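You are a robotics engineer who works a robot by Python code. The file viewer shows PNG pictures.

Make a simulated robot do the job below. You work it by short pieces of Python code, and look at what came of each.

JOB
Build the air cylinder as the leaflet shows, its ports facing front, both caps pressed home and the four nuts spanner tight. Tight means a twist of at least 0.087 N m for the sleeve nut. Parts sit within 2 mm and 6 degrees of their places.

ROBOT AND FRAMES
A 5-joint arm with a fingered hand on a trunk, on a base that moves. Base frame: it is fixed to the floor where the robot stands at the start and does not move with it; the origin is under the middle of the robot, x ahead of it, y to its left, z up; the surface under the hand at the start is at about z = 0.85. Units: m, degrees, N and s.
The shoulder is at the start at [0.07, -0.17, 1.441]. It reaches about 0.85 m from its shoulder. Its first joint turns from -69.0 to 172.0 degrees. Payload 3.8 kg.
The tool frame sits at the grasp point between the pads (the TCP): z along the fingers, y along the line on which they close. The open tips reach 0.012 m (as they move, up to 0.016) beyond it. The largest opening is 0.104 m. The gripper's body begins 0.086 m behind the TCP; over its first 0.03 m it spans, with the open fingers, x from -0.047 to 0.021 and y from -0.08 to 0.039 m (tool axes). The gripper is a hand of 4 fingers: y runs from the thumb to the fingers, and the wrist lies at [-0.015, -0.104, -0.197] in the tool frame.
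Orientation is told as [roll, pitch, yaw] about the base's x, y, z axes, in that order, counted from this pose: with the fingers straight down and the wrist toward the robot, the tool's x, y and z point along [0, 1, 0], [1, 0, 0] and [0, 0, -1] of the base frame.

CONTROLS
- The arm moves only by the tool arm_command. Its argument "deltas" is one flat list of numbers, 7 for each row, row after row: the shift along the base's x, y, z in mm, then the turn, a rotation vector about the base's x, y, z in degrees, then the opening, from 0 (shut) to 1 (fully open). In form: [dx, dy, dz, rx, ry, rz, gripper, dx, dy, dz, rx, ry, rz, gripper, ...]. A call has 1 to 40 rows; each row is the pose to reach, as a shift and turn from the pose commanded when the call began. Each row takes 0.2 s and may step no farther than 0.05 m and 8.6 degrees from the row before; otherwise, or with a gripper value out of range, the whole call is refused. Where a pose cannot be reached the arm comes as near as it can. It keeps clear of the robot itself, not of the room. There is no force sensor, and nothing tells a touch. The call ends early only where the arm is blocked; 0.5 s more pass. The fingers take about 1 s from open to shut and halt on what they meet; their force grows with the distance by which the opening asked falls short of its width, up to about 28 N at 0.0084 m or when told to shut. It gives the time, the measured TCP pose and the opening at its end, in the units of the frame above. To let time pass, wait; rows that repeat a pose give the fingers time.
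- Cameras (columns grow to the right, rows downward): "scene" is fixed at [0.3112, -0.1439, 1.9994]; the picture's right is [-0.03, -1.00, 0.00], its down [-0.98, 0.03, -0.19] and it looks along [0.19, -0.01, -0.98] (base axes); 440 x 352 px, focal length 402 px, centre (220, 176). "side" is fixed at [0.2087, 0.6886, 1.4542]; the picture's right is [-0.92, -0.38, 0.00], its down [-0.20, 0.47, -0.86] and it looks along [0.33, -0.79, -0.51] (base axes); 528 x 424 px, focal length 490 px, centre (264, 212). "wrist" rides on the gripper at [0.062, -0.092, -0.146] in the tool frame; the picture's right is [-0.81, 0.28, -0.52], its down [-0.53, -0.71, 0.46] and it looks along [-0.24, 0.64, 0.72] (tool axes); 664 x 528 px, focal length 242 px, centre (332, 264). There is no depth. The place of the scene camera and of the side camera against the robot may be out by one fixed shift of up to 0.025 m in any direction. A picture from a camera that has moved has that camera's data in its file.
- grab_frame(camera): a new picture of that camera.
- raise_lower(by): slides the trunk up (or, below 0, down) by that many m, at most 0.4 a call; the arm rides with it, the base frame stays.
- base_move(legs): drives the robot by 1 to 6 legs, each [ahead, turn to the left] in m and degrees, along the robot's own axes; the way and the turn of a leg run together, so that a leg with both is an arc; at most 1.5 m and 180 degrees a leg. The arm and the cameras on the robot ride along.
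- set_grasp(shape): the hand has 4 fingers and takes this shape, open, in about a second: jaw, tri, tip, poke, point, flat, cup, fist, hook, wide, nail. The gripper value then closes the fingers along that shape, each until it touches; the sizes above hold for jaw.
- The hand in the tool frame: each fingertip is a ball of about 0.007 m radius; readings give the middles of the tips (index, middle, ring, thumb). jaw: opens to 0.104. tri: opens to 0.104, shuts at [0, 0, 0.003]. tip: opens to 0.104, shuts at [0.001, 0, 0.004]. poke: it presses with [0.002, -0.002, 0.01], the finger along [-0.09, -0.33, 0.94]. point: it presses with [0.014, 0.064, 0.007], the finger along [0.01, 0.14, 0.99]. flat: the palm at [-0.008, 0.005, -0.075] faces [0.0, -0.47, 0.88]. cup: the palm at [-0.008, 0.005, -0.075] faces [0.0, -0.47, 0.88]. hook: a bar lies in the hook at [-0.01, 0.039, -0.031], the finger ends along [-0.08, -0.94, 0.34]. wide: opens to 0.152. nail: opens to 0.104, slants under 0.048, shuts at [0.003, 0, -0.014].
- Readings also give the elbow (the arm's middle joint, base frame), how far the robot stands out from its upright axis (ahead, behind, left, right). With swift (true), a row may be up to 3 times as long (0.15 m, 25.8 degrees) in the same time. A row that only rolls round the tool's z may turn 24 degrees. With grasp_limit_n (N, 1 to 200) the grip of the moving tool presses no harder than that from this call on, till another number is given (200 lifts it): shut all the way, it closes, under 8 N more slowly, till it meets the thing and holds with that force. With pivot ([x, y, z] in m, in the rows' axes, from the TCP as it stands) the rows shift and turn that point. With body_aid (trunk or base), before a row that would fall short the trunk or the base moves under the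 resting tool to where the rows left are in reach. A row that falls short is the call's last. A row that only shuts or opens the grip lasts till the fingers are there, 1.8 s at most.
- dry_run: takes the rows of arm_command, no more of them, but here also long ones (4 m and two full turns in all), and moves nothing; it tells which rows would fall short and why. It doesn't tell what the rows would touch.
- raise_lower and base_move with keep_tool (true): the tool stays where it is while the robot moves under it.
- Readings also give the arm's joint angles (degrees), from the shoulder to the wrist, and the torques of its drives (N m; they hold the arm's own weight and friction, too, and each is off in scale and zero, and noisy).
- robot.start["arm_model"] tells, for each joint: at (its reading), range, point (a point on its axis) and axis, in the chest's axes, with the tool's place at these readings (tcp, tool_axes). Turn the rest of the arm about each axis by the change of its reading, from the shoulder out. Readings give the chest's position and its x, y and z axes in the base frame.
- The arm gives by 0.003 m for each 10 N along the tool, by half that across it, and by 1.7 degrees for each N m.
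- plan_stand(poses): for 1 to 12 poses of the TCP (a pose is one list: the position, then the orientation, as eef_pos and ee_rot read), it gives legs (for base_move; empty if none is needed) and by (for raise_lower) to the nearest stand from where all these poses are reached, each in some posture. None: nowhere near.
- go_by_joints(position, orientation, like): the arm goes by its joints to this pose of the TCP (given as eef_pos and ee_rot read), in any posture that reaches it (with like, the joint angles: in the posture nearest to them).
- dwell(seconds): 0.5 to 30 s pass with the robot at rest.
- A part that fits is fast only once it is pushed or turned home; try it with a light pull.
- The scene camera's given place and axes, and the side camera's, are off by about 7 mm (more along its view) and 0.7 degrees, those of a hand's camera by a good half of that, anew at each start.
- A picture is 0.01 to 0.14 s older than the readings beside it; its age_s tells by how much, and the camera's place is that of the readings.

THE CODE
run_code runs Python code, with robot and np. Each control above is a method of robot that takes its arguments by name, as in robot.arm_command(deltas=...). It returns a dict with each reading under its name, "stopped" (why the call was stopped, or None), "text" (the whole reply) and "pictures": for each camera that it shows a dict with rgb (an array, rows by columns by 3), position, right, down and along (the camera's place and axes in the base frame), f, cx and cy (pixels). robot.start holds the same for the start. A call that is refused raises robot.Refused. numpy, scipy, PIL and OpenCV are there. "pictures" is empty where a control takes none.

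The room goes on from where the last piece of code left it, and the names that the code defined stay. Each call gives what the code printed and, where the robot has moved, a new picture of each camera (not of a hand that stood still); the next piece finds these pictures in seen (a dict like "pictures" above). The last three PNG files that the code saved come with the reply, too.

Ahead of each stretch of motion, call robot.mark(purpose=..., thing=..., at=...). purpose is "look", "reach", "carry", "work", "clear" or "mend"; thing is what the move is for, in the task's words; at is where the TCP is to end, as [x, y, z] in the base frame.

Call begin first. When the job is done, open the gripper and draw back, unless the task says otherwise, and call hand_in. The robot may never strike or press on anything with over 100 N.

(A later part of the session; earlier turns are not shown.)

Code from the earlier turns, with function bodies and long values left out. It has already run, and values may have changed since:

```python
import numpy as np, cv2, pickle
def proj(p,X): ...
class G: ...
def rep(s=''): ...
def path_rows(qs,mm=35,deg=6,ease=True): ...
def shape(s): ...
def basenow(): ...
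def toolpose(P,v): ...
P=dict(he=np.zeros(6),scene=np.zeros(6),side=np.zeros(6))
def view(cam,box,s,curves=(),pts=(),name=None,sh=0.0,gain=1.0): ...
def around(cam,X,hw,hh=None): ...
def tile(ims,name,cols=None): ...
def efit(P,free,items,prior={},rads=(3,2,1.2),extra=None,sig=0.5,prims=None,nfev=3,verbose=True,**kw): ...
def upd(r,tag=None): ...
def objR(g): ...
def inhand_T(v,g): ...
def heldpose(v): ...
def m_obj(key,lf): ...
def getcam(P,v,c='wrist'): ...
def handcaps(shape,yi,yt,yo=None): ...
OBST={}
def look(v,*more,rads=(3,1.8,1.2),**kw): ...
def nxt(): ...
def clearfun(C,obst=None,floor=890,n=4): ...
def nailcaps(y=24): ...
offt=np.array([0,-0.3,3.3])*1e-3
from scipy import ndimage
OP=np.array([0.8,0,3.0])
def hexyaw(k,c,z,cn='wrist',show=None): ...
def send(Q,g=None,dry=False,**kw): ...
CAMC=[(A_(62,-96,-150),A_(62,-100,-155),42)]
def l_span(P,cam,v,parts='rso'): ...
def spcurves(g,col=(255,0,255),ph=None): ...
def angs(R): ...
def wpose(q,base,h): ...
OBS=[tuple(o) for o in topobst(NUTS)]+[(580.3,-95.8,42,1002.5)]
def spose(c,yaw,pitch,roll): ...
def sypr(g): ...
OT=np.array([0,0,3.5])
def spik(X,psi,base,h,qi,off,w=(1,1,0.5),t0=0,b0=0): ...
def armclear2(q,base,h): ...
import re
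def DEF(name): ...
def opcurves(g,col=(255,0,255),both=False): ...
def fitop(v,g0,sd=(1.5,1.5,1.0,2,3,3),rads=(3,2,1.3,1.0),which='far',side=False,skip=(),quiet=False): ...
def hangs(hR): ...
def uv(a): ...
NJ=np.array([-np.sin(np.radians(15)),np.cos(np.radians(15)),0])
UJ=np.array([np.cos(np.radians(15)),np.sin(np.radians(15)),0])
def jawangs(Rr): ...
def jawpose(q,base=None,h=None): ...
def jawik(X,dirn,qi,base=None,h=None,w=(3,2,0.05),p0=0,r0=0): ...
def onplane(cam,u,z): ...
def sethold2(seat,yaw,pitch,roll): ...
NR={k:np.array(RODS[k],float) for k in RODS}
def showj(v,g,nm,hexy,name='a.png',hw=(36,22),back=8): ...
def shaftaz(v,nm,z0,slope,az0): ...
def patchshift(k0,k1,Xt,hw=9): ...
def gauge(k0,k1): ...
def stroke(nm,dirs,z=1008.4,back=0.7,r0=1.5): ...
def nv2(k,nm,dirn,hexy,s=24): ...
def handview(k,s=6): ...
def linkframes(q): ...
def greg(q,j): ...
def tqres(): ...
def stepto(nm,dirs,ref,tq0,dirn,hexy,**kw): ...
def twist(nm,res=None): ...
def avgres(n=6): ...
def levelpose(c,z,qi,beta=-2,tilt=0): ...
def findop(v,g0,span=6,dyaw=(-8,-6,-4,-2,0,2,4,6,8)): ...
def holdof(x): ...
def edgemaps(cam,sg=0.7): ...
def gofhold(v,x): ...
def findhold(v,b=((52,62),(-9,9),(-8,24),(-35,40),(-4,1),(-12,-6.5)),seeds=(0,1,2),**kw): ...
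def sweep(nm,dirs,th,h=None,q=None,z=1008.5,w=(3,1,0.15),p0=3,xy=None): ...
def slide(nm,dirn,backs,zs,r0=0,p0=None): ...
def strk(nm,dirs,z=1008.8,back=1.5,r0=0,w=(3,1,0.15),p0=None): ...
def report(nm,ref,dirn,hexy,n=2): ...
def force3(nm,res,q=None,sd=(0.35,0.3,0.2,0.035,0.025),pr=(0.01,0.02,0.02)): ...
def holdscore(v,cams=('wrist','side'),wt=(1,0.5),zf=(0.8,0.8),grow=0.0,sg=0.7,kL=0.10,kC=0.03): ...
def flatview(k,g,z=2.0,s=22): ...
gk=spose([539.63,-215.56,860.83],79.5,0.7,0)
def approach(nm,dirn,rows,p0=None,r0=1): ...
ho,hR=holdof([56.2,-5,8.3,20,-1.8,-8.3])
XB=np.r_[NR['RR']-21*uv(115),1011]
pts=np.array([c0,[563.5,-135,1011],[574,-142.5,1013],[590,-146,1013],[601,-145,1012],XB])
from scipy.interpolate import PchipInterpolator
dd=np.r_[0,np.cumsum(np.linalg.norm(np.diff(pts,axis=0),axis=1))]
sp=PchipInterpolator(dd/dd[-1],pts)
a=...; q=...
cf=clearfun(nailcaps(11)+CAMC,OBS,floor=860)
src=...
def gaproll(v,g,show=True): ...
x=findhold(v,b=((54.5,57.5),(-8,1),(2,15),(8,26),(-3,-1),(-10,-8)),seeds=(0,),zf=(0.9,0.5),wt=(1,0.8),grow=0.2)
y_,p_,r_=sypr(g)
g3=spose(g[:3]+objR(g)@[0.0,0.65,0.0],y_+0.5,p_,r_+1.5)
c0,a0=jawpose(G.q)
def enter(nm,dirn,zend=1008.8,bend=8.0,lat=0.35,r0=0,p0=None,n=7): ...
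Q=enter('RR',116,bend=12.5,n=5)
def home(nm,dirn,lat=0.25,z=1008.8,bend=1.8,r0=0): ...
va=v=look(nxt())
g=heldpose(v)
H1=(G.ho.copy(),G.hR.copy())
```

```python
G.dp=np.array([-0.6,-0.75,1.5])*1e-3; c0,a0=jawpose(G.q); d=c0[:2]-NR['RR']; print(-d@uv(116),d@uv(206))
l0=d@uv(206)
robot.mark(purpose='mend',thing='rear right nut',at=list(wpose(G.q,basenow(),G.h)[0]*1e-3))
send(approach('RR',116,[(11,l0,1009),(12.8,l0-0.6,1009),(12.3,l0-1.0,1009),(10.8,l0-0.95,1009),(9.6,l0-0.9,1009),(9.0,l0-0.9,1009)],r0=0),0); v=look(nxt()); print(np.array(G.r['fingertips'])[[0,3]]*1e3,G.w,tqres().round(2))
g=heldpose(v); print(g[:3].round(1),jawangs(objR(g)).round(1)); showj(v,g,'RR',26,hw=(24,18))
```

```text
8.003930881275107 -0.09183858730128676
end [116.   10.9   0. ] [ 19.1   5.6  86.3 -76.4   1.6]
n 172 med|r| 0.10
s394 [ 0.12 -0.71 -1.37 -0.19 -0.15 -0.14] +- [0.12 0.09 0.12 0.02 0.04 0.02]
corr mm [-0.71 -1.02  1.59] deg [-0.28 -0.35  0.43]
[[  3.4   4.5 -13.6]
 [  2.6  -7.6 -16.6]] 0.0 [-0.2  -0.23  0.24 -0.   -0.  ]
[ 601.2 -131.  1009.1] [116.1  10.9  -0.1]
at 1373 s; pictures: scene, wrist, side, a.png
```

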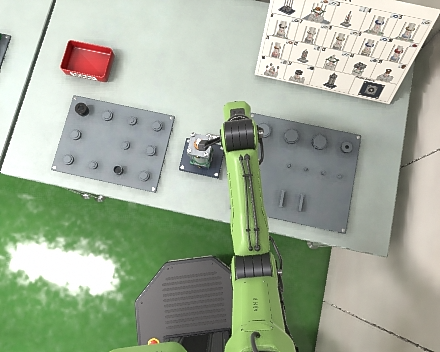

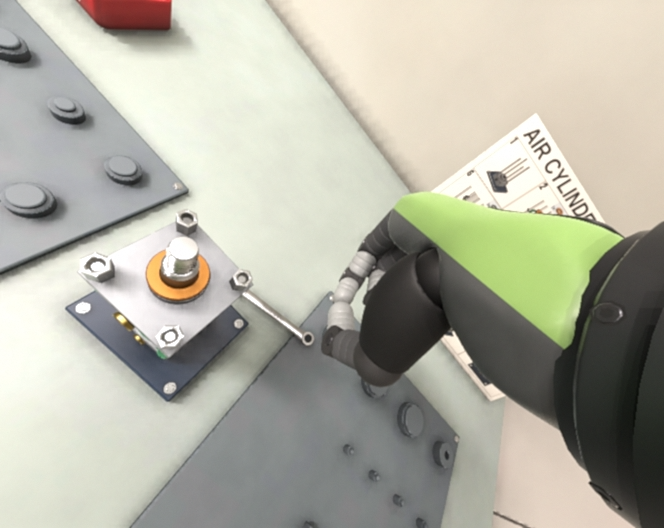

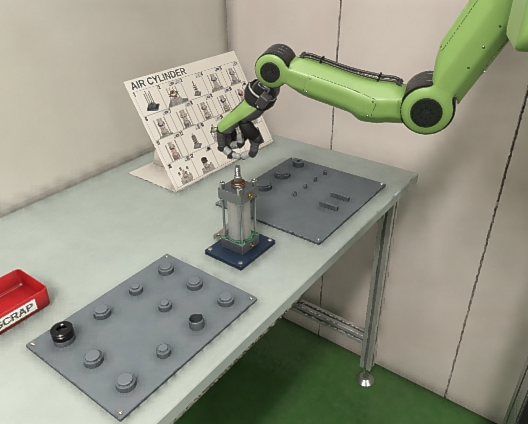

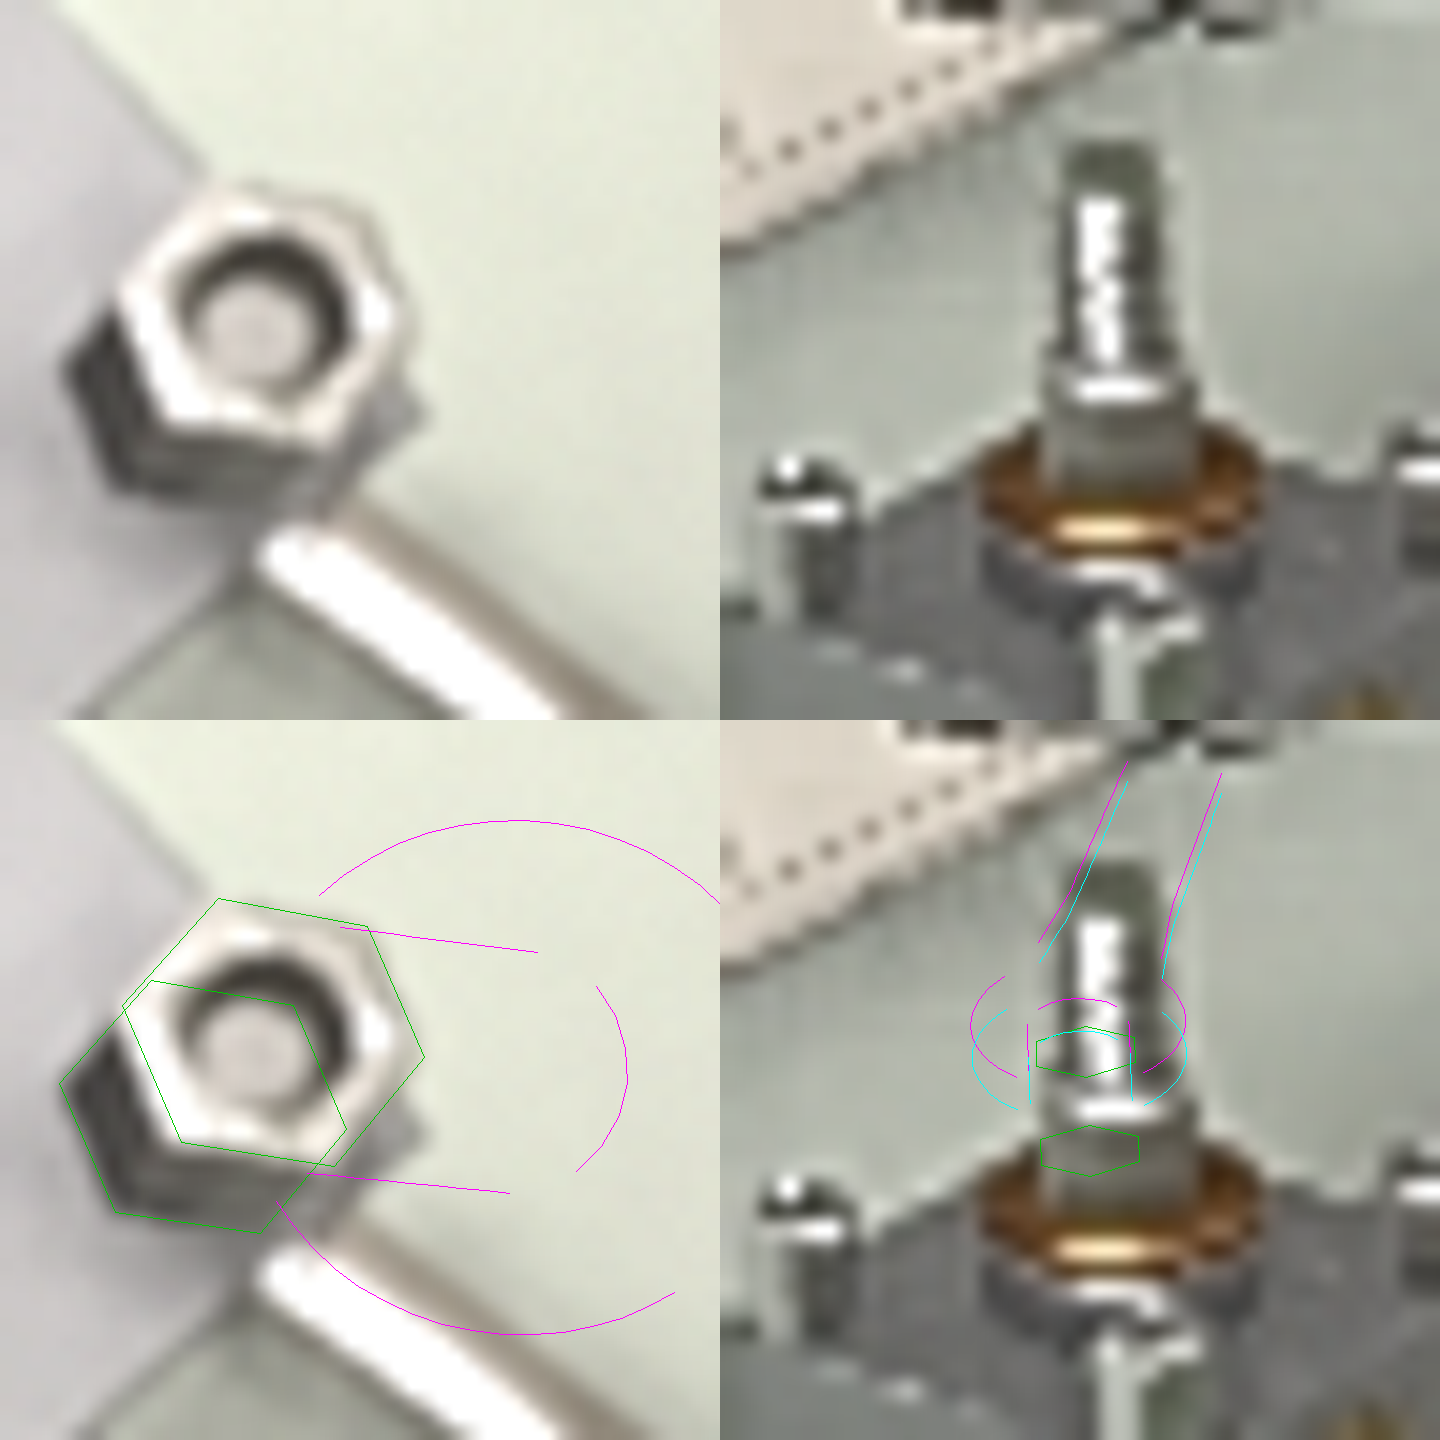

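```python
upd(robot.dwell(seconds=1.5)); v=look(nxt())
X=np.array([0.6,-0.17,0.86]); ims=[]
for cn,h,s in (('wrist',110,3.2),('side',110,3.2)):
    c=getcam(P,v,cn); b=around(c,X,h); ims.append(view(c,b,800/(b[2]-b[0]),sh=0.5,gain=1.1))
tile(ims,'a.png',cols=2)
c=getcam(P,v); print(onplane(c,(308,339),0.862))
```

```text
n 170 med|r| 0.08
s395 [ 0.08 -0.35 -1.34 -0.16 -0.15 -0.12] +- [0.13 0.09 0.12 0.02 0.05 0.02]
corr mm [-0.83 -0.54  1.67] deg [-0.24 -0.36  0.45]
[ 911.9928 -604.6654    0.862 ]
at 1374 s; pictures: scene, wrist, side, a.png
```

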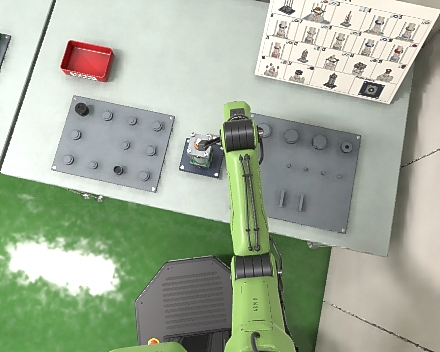

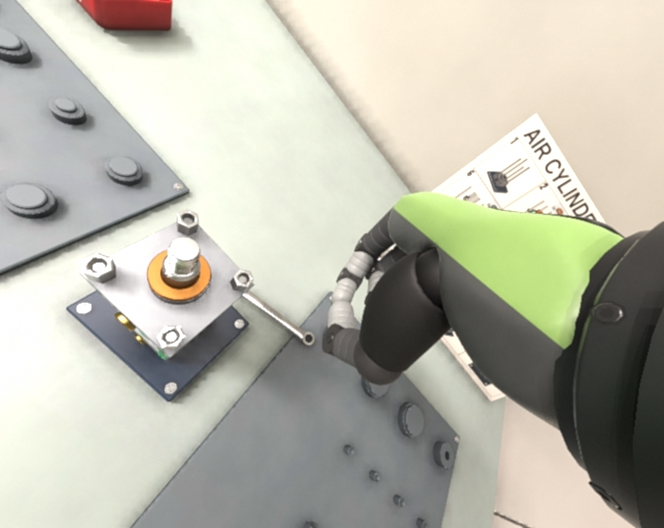

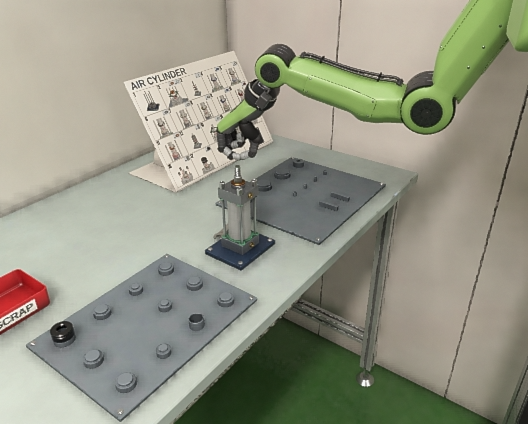

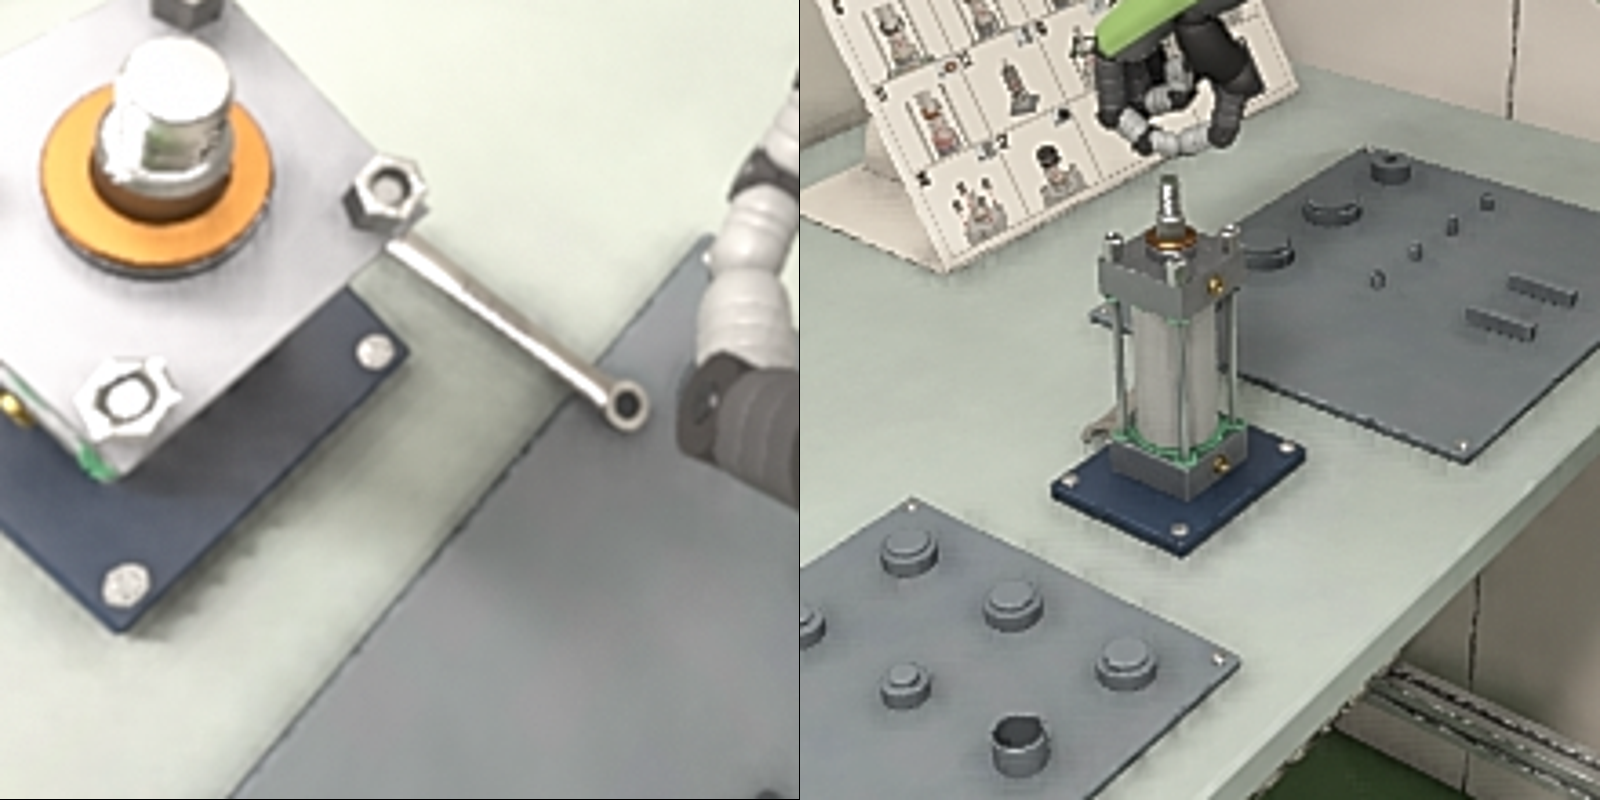

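```python
c=getcam(P,v); Xr=onplane(c,(308,339.3),864.5); cs=getcam(P,v,'side'); b=around(cs,np.array([0.6,-0.17,0.86]),110); s=800/(b[2]-b[0]); uo=(b[0]+(1097-800)/s,b[1]+430/s); Xo=onplane(cs,uo,854.5); print(Xr,Xo,np.linalg.norm((Xr-Xo)[:2]),np.degrees(np.arctan2(*(Xo-Xr)[[1,0]])))
print(list(G.log[-1].keys()),OT,OP,offt)
for n in ['handcaps','nailcaps','spcaps','clearfun','l_ring','spcurves','shape']:
    try: DEF(n)
    except Exception as e: print(n,repr(e))
print(CAMC,OBS,P['Lsp'],P.get('d_op'),[ (k,P[k]) for k in P if k.startswith('d_sp') or k.startswith('d_ring')])
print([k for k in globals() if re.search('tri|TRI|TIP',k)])
```

```text
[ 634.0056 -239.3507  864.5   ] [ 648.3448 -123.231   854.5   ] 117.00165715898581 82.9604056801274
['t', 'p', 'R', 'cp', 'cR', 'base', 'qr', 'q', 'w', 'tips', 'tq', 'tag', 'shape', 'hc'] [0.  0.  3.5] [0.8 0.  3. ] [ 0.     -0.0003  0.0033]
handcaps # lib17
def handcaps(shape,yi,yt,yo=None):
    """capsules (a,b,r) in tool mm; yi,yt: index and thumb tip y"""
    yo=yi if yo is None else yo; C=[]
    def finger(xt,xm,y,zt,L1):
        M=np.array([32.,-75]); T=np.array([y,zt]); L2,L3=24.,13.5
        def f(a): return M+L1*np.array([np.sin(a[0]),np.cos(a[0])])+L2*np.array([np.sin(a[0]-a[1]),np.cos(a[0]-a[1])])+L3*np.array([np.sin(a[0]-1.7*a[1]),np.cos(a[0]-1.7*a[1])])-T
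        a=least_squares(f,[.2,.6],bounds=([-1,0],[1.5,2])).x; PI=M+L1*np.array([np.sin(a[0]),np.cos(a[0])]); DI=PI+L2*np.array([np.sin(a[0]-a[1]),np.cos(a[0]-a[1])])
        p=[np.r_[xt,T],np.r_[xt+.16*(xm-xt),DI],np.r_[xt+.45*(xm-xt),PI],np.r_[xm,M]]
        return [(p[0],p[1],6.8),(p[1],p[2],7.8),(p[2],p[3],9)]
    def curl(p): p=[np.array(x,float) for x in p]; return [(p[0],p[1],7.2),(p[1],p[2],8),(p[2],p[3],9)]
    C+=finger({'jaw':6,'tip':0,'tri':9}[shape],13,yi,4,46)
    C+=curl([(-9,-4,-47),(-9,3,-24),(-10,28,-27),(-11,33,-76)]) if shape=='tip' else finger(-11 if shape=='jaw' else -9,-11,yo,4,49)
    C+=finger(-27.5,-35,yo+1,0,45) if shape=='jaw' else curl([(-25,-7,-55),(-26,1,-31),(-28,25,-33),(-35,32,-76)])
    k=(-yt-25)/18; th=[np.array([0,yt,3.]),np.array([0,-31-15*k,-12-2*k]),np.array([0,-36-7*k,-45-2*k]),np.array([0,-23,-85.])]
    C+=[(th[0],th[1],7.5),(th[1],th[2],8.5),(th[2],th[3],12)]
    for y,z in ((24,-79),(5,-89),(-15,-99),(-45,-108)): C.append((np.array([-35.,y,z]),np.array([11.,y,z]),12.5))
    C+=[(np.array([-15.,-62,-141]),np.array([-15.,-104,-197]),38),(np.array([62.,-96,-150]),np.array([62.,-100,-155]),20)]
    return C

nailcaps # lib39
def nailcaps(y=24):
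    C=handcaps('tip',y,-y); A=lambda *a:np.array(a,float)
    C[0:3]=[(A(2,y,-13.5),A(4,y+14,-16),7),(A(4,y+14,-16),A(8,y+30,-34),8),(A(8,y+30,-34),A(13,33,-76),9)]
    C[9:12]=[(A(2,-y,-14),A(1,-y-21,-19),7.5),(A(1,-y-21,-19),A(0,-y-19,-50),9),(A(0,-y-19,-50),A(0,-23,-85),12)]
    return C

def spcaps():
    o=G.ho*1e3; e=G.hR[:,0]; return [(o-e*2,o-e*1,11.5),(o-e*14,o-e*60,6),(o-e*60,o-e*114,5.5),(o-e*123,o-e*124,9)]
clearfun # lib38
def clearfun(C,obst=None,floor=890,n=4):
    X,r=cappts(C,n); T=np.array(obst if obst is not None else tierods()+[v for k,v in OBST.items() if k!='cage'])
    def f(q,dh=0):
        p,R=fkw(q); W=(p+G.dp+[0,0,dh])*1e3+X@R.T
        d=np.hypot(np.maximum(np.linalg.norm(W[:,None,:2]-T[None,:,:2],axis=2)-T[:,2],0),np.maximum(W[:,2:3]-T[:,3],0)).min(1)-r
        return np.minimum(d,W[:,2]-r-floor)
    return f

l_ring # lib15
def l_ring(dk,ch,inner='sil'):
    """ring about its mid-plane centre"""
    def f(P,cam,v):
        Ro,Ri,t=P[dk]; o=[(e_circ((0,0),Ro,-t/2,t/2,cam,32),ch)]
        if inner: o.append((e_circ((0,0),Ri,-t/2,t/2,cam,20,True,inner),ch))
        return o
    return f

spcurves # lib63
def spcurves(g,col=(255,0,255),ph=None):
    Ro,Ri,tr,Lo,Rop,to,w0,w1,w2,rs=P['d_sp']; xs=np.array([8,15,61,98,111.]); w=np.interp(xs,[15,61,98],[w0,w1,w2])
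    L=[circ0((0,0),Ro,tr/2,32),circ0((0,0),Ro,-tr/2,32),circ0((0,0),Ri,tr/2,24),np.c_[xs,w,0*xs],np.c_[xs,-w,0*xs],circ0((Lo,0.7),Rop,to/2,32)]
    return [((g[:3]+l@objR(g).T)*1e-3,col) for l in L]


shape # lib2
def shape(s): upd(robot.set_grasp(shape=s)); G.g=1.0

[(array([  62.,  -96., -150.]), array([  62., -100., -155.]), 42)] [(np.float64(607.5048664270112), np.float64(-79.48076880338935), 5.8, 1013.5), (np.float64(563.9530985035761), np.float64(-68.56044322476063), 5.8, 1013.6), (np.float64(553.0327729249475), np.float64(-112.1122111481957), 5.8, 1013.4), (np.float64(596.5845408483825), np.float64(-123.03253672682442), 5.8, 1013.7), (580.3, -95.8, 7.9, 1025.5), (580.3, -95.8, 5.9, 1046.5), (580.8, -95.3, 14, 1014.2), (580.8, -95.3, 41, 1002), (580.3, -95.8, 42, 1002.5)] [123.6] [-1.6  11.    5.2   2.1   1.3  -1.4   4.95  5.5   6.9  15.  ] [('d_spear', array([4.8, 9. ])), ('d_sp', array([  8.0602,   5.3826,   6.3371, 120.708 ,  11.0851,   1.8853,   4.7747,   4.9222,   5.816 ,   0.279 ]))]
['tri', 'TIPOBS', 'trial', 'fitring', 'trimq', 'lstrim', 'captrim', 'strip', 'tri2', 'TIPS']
at 1374 s; pictures: none, as the robot has not moved
```

```python
seenw=set()
for r in G.log:
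    if r['shape']=='tri' and r['w']<0.04:
        k=round(r['w']*500)
        if k not in seenw: seenw.add(k); print(round(r['w']*1e3,1),(np.array(r['tips'])[[0,1,3]]*1e3).round(1).tolist())
DEF('fitring'); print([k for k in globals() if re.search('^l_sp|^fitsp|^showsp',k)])
for n in ['l_span','fitspan','fitsp']:
    try: DEF(n)
    except Exception as e: pass
c=getcam(P,v); g_=np.r_[Xr[:2],862,83,0,0]
view(c,around(c,np.array([0.638,-0.205,0.86]),62),14,sh=0.5,curves=spcurves(g_)).save('a.png')
```

```text
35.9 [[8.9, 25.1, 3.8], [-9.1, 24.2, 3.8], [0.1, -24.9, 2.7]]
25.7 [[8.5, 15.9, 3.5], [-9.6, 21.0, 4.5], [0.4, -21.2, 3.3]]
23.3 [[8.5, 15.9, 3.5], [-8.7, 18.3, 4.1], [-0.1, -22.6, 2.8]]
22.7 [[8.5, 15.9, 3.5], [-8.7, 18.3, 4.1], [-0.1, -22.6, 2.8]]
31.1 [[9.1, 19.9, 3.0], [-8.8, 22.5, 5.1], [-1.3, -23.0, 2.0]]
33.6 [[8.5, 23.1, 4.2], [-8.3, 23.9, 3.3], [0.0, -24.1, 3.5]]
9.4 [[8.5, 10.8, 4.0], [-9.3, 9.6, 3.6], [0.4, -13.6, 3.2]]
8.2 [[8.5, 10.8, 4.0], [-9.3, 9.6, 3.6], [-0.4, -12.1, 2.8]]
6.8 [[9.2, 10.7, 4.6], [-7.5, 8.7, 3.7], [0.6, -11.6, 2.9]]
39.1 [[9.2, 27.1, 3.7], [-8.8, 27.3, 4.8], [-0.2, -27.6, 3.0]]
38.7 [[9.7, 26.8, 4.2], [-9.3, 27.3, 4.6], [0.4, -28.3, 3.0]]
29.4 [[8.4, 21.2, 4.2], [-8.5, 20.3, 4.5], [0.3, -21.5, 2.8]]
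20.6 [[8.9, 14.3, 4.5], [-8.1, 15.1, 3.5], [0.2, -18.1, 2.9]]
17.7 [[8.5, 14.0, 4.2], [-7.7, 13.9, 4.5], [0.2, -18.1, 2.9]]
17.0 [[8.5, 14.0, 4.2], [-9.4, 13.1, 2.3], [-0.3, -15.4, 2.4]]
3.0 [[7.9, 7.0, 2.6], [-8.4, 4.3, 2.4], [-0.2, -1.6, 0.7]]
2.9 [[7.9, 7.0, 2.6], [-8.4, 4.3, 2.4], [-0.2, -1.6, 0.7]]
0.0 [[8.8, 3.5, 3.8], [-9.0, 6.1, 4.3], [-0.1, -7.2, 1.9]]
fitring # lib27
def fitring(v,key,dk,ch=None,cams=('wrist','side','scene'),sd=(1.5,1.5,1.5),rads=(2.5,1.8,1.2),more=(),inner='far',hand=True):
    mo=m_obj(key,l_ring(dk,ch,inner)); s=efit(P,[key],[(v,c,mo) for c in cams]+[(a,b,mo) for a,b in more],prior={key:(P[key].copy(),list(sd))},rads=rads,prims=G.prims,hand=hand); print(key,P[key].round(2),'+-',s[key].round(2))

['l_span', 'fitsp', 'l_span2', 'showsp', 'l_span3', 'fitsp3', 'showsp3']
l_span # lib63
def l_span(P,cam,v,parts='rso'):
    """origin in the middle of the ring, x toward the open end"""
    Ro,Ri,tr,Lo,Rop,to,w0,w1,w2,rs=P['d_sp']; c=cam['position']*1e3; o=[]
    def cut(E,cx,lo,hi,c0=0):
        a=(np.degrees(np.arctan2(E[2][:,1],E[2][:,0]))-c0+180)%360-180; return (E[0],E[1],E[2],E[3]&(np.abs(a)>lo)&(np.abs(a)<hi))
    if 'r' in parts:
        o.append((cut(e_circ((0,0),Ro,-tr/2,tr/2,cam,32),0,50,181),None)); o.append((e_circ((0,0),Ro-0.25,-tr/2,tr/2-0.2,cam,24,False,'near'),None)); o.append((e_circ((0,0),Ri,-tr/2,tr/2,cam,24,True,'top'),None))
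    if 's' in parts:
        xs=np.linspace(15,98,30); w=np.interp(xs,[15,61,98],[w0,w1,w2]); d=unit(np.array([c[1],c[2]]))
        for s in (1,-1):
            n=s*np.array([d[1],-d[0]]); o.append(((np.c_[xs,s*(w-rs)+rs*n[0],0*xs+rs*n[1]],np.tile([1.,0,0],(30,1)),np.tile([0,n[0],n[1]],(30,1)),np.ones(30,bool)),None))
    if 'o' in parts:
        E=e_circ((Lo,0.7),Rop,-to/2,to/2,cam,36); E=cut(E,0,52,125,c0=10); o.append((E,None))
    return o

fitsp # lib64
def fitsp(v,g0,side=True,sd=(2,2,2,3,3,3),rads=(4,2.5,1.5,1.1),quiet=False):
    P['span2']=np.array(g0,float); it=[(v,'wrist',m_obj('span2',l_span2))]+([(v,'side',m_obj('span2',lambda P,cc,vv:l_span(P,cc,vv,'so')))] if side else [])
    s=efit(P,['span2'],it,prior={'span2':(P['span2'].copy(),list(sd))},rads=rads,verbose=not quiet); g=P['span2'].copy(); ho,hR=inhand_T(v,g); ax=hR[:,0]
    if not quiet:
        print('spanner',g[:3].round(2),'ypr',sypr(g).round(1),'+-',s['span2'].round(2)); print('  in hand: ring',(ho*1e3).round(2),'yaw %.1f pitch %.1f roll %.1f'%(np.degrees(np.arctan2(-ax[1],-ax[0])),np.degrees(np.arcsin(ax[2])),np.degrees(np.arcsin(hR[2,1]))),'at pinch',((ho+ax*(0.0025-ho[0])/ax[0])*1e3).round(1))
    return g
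at 1374 s; pictures: a.png
```

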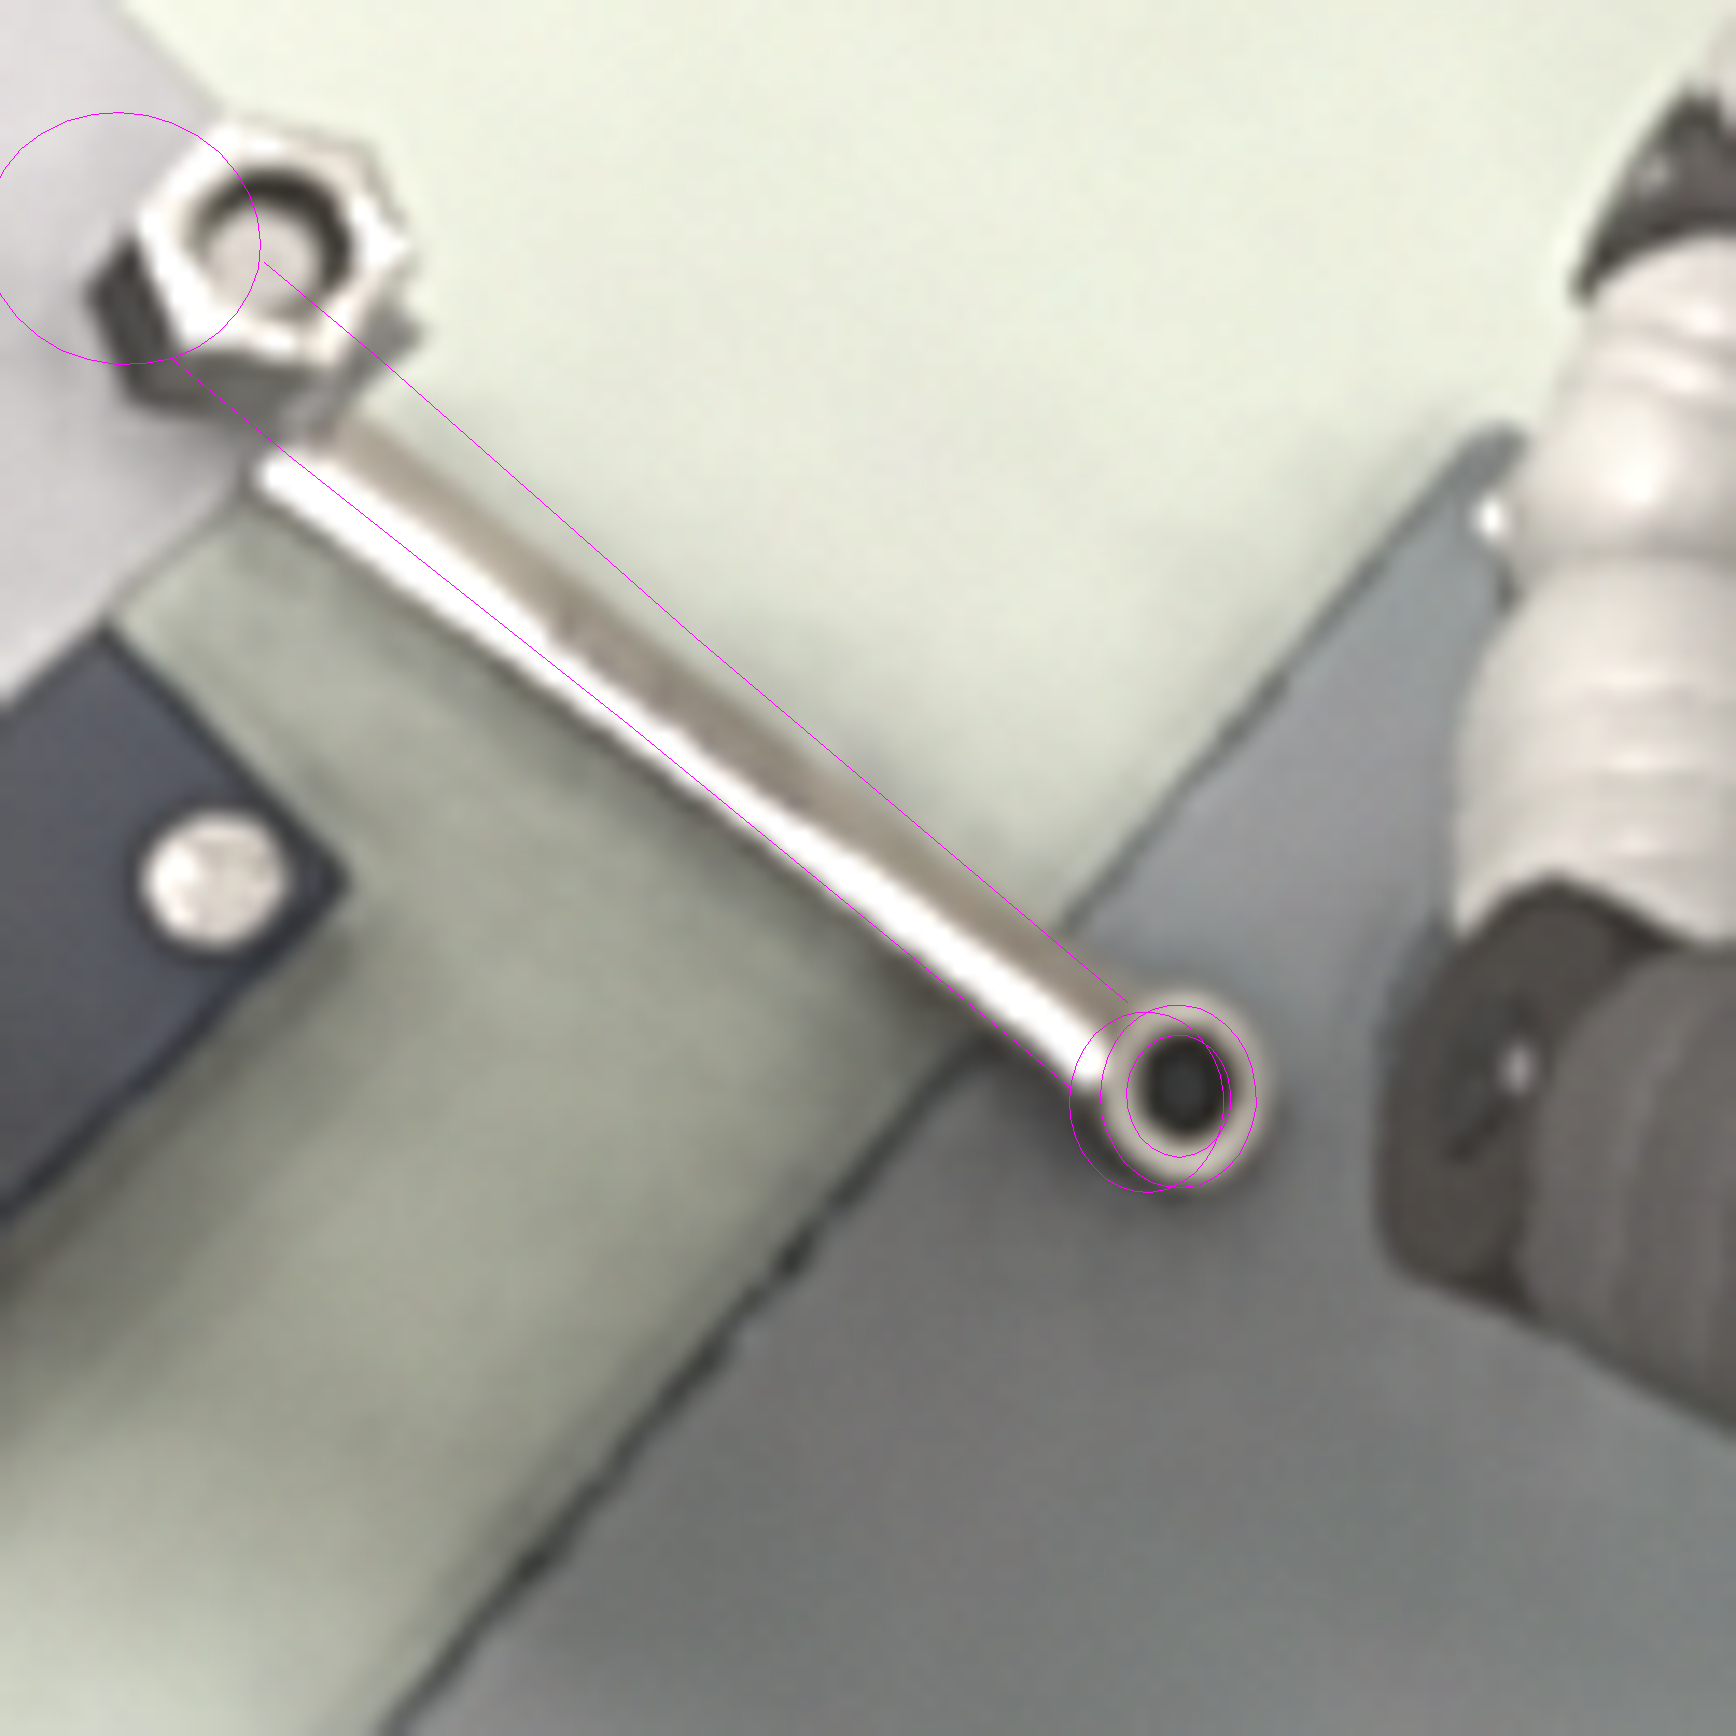

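```python
def ms(P,cc,vv):
    o=l_span(P,cc,vv,'rs'); return [((E[0],E[1],E[2],E[3]&(E[0][:,0]<88)),ch) for E,ch in o]
P['span2']=spose([634.8,-240,861.9],85,3.7,0); g0=P['span2'].copy()
s=efit(P,['span2'],[(v,'wrist',m_obj('span2',ms))],prior={'span2':(g0,[2,2,0.2,3,0.3,0.3])},rads=(3,2,1.2,1.0)); gR=P['span2'].copy(); print(gR[:3].round(1),sypr(gR).round(1),s['span2'].round(2))
gO=spose(gR[:3]+objR(gR)@[123.6,1.4,0],*sypr(gR))
c=getcam(P,v); cs=getcam(P,v,'side')
tile([view(c,around(c,np.array([0.638,-0.205,0.86]),62),7,sh=0.5,curves=spcurves(gR)),view(cs,around(cs,gO[:3]*1e-3,25),30,sh=0.5,gain=1.2),view(cs,around(cs,gO[:3]*1e-3,25),30,sh=0.5,gain=1.2,curves=opcurves(gO))],'a.png',cols=2)
ORG=np.array([0,1.35,3.7]); bb=basenow()
for ps in (-4,-8,-12):
    q,a,e=spik(np.r_[gR[:2],865.8],ps,bb,G.h,G.q,ORG,w=(1,1,0.4),b0=-2); cf=clearfun(handcaps('tri',19,-19)[:-1],OBS,floor=850); cc=clearfun(CAMC,OBS,floor=850); print(q.round(),a.round(1),e.round(2),cf(q).min().round(),cc(q).min().round(),armclear2(q,bb,G.h))
print(OBST if 'OBST' in globals() else '', P['rt'],P['fb'] if 'fb' in P else '')
```

```text
n 110 med|r| 0.27
[ 635.3 -239.7  861.9] [84.5  3.8  0. ] [0.13 0.17 0.2  0.19 0.3  0.3 ]
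[ 23.   9.  49. -38.   8.] [-4.  -1.9 -4. ] 0.0 7.0 -8.0 (7, 'cam', 'cap')
[ 23.   9.  49. -38.  12.] [-8.  -1.9 -1.4] 0.0 8.0 -7.0 (7, 'cam', 'cap')
[ 22.   9.  49. -38.  17.] [-12.   -2.1   1.1] 0.0 8.0 -6.0 (7, 'cam', 'cap')
{'cage': (580, -96, 35, 1047), 'tubeF': (580.3, -95.9, 41, 1002)} [ 531.2487 -372.6617  -14.1576  149.8321  170.4028] [ 49.5989  59.7611 861.3398  27.9958 885.3019]
at 1374 s; pictures: none, as the robot has not moved
```

```python
robot.mark(purpose='mend',thing='spanner',at=[gR[0]*1e-3,gR[1]*1e-3,0.885])
shape('tri'); bb=basenow()
W=[spik(np.array(X,float),ps,bb,G.h,G.q,ORG,w=(1,1,0.4),b0=b0)[0] for X,ps,b0 in (((626,-238,1000),-4,-6),((634,-256,945),-9,-3),((635,-250,902),-10,-2),((gR[0],gR[1]-2,886),-10,-2))]
Q=path_rows(W,mm=26,deg=5); print(len(Q),[armclear2(q,bb,G.h)[0] for q in Q])
gs=np.interp(np.arange(len(Q)),[0,len(Q)-3],[0.85,0.2]); send(Q,list(gs),grasp_limit_n=10); v=look(nxt(),rads=(5,3,1.8,1.2)); rep()
p,R=toolpose(P,v); T=np.array(G.r['fingertips']); print(((p+T[[0,1,3]]@R.T)*1e3).round(1),T[[0,1,3]]*1e3)
c=getcam(P,v); view(c,around(c,np.array([0.640,-0.225,0.86]),62),8,sh=0.5,curves=spcurves(gR)+[(circ0((657,-280),24,z,40)*1e-3,(0,200,0)) for z in (858.6,866)]).save('a.png')
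c=getcam(P,'s375'); view(c,around(c,np.array([0.657,-0.280,0.86]),40),14,sh=0.5,curves=[(circ0((657,-280),24,z,40)*1e-3,(0,200,0)) for z in (858.6,866)]).save('b.png')
```

```text
8 [102, 100, 93, 76, 63, 44, 26, 17]
n 66 med|r| 0.11
s396 [-0.95  0.15 -1.43  0.03 -0.04  0.02] +- [0.11 0.07 0.18 0.04 0.05 0.05]
corr mm [-1.88 -0.64  1.65] deg [-0.14  0.08  0.48]
 t1377.5 p [ 0.6344 -0.2431  0.8906] rpy [ -0.8   2.4 -10. ] w0.0199 h1.4825 base [ 0.0349 -0.0256  5.2   ] | meas-model mm [-0.5 -2.2  2.5] deg [-0.3  0.1  0.5]
[[ 650.8 -236.4  885. ]
 [ 648.3 -253.7  885.3]
 [ 615.3 -238.6  887.8]] [[  8.2  16.8   3.9]
 [ -9.3  17.4   3.8]
 [ -0.1 -17.9   2.7]]
at 1377 s; pictures: scene, wrist, side, a.png, b.png
```

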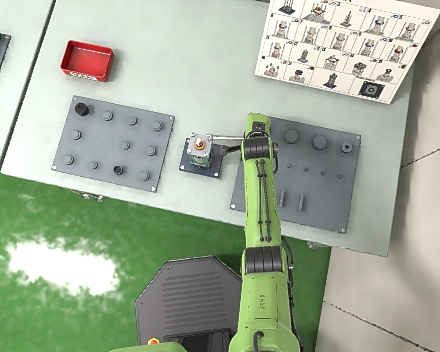

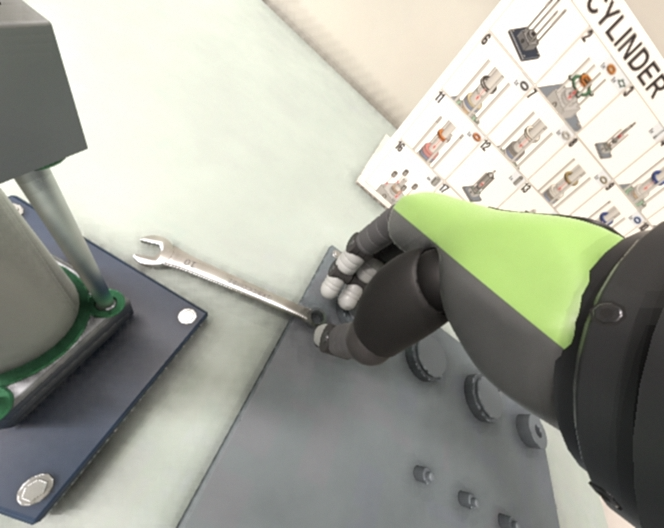

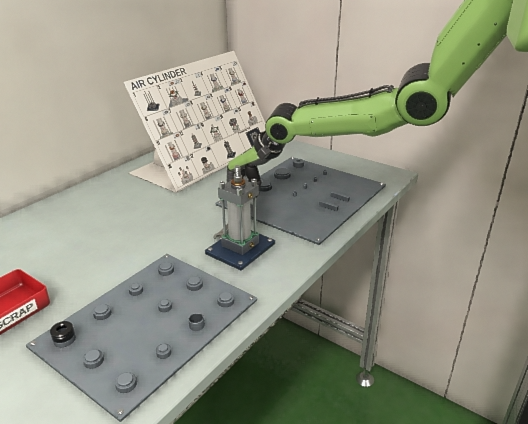

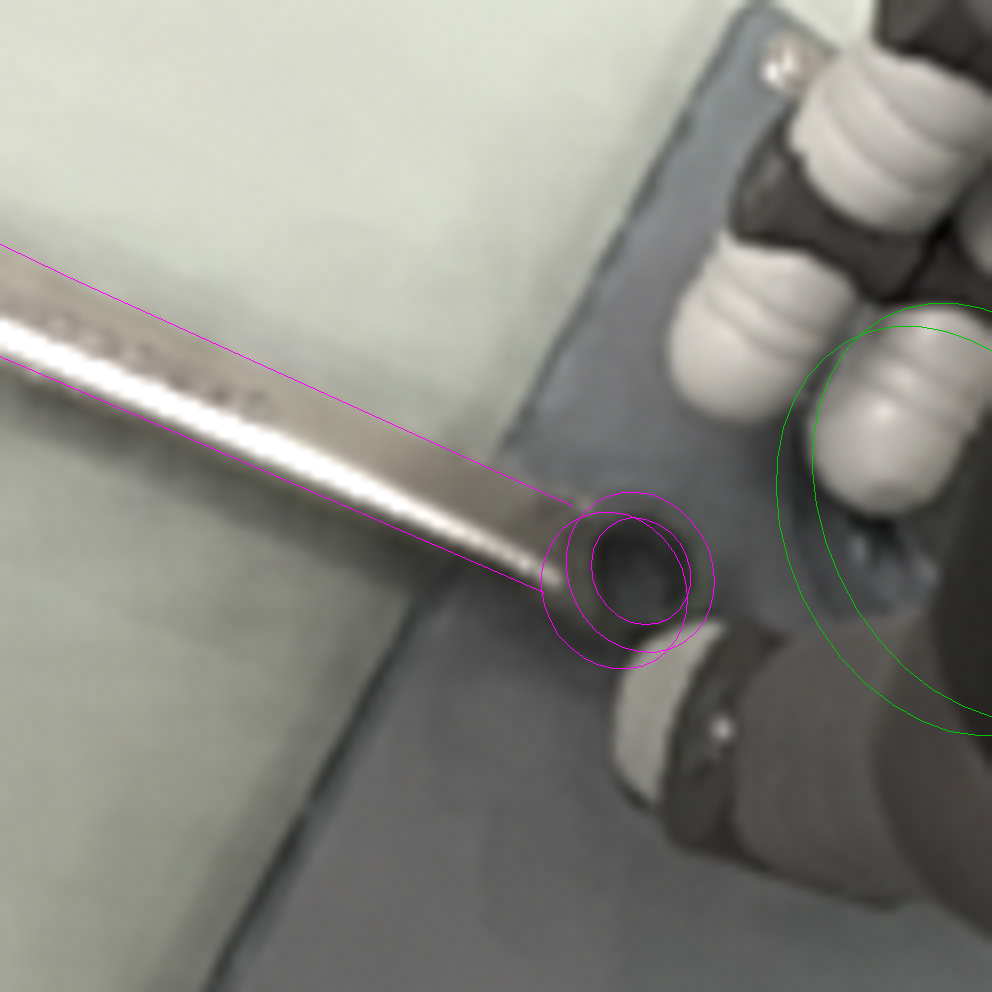

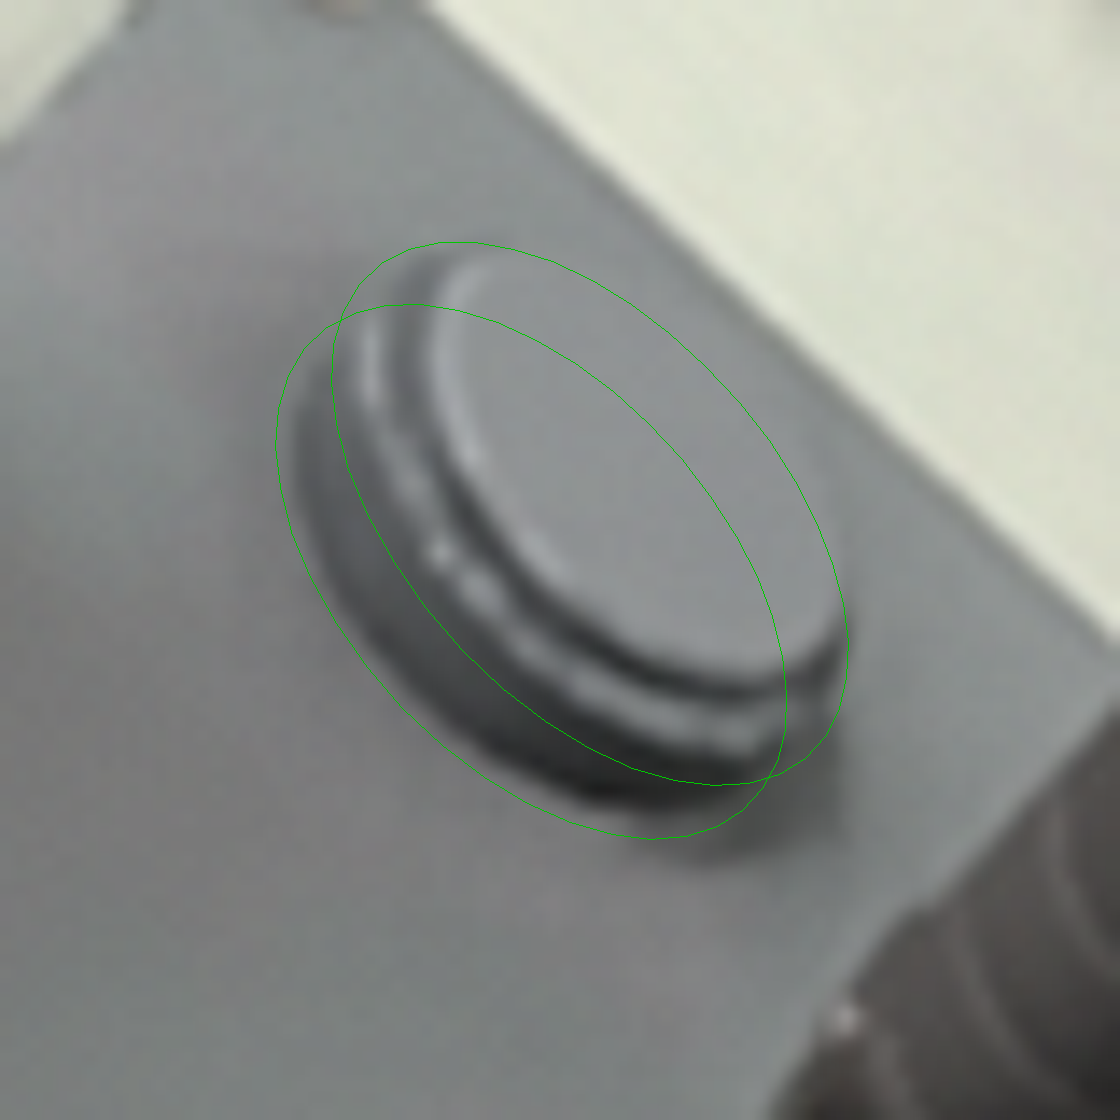

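```python
gO2=fitop(v,gO,sd=(2,2,0.2,2,0.3,0.3),which='far')
P['span2']=gR.copy(); s=efit(P,['span2'],[(v,'wrist',m_obj('span2',lambda P,cc,vv:l_span(P,cc,vv,'so'))),('s395','wrist',m_obj('span2',ms))],prior={'span2':(gR.copy(),[1,1,0.2,2,0.3,0.3])},rads=(2,1.2,1.0)); gR=P['span2'].copy(); print(gR[:3].round(1),sypr(gR).round(1),(gO2[:3]-objR(gO2)@[123.6,1.4,0]).round(1))
Q=[];q=G.q
for z,b0,dy in ((882,-0.5,-1),(875,1.2,0),(869,2,0),(866.3,2,0),(865.8,2,0)):
    q,a,e=spik(np.r_[gR[0],gR[1]+dy,z],-10.5,bb,G.h,q,ORG,w=(1,1,0.5),b0=b0); Q.append(q)
print(a,armclear2(q,bb,G.h))
send(np.array(Q),0.19); v=look(nxt()); rep(); p,R=toolpose(P,v); T=np.array(G.r['fingertips']); B=(p+T[[0,1,3]]@R.T)*1e3; print(B.round(1),np.linalg.norm(B[:,:2]-gR[:2],axis=1).round(1),tqres().round(2))
c=getcam(P,v); view(c,around(c,gR[:3]*1e-3+[0,0.01,0],35),14,sh=0.5,gain=1.4,curves=spcurves(gR)).save('a.png')
```

```text
n 45 med|r| 0.29
seat [ 643.63 -116.73  853.81] ypr [86.3  3.8  0. ] +- [0.13 0.16 0.2  0.27 0.3  0.29]
  in hand [125.19  -9.64  34.93] yaw -6.1 pitch 3.4 roll 2.5
n 162 med|r| 0.26
[ 635.4 -239.6  861.9] [85.   3.7  0. ] [ 637.1 -239.9  861.9]
[-10.4677   1.8678   1.5843] (11, 'cam', 'cap')
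n 57 med|r| 0.19
s397 [ 0.09 -1.03  0.45 -0.02 -0.16  0.05] +- [0.14 0.07 0.19 0.05 0.08 0.05]
corr mm [-1.77 -0.19  3.27] deg [-0.13 -0.28  0.38]
 t1378.8 p [ 0.635  -0.2384  0.8708] rpy [  1.6  -2.  -10.6] w0.0222 h1.4825 base [ 0.0349 -0.0256  5.2   ] | meas-model mm [-0.8  0.5  3. ] deg [-0.2 -0.1  0.3]
[[ 652.2 -234.   868.1]
 [ 648.6 -250.7  867.8]
 [ 616.6 -235.8  867.7]] [17.7 17.2 19.2] [-0.99 -0.48 -0.72 -0.13 -0.02]
at 1379 s; pictures: scene, wrist, side, a.png
```

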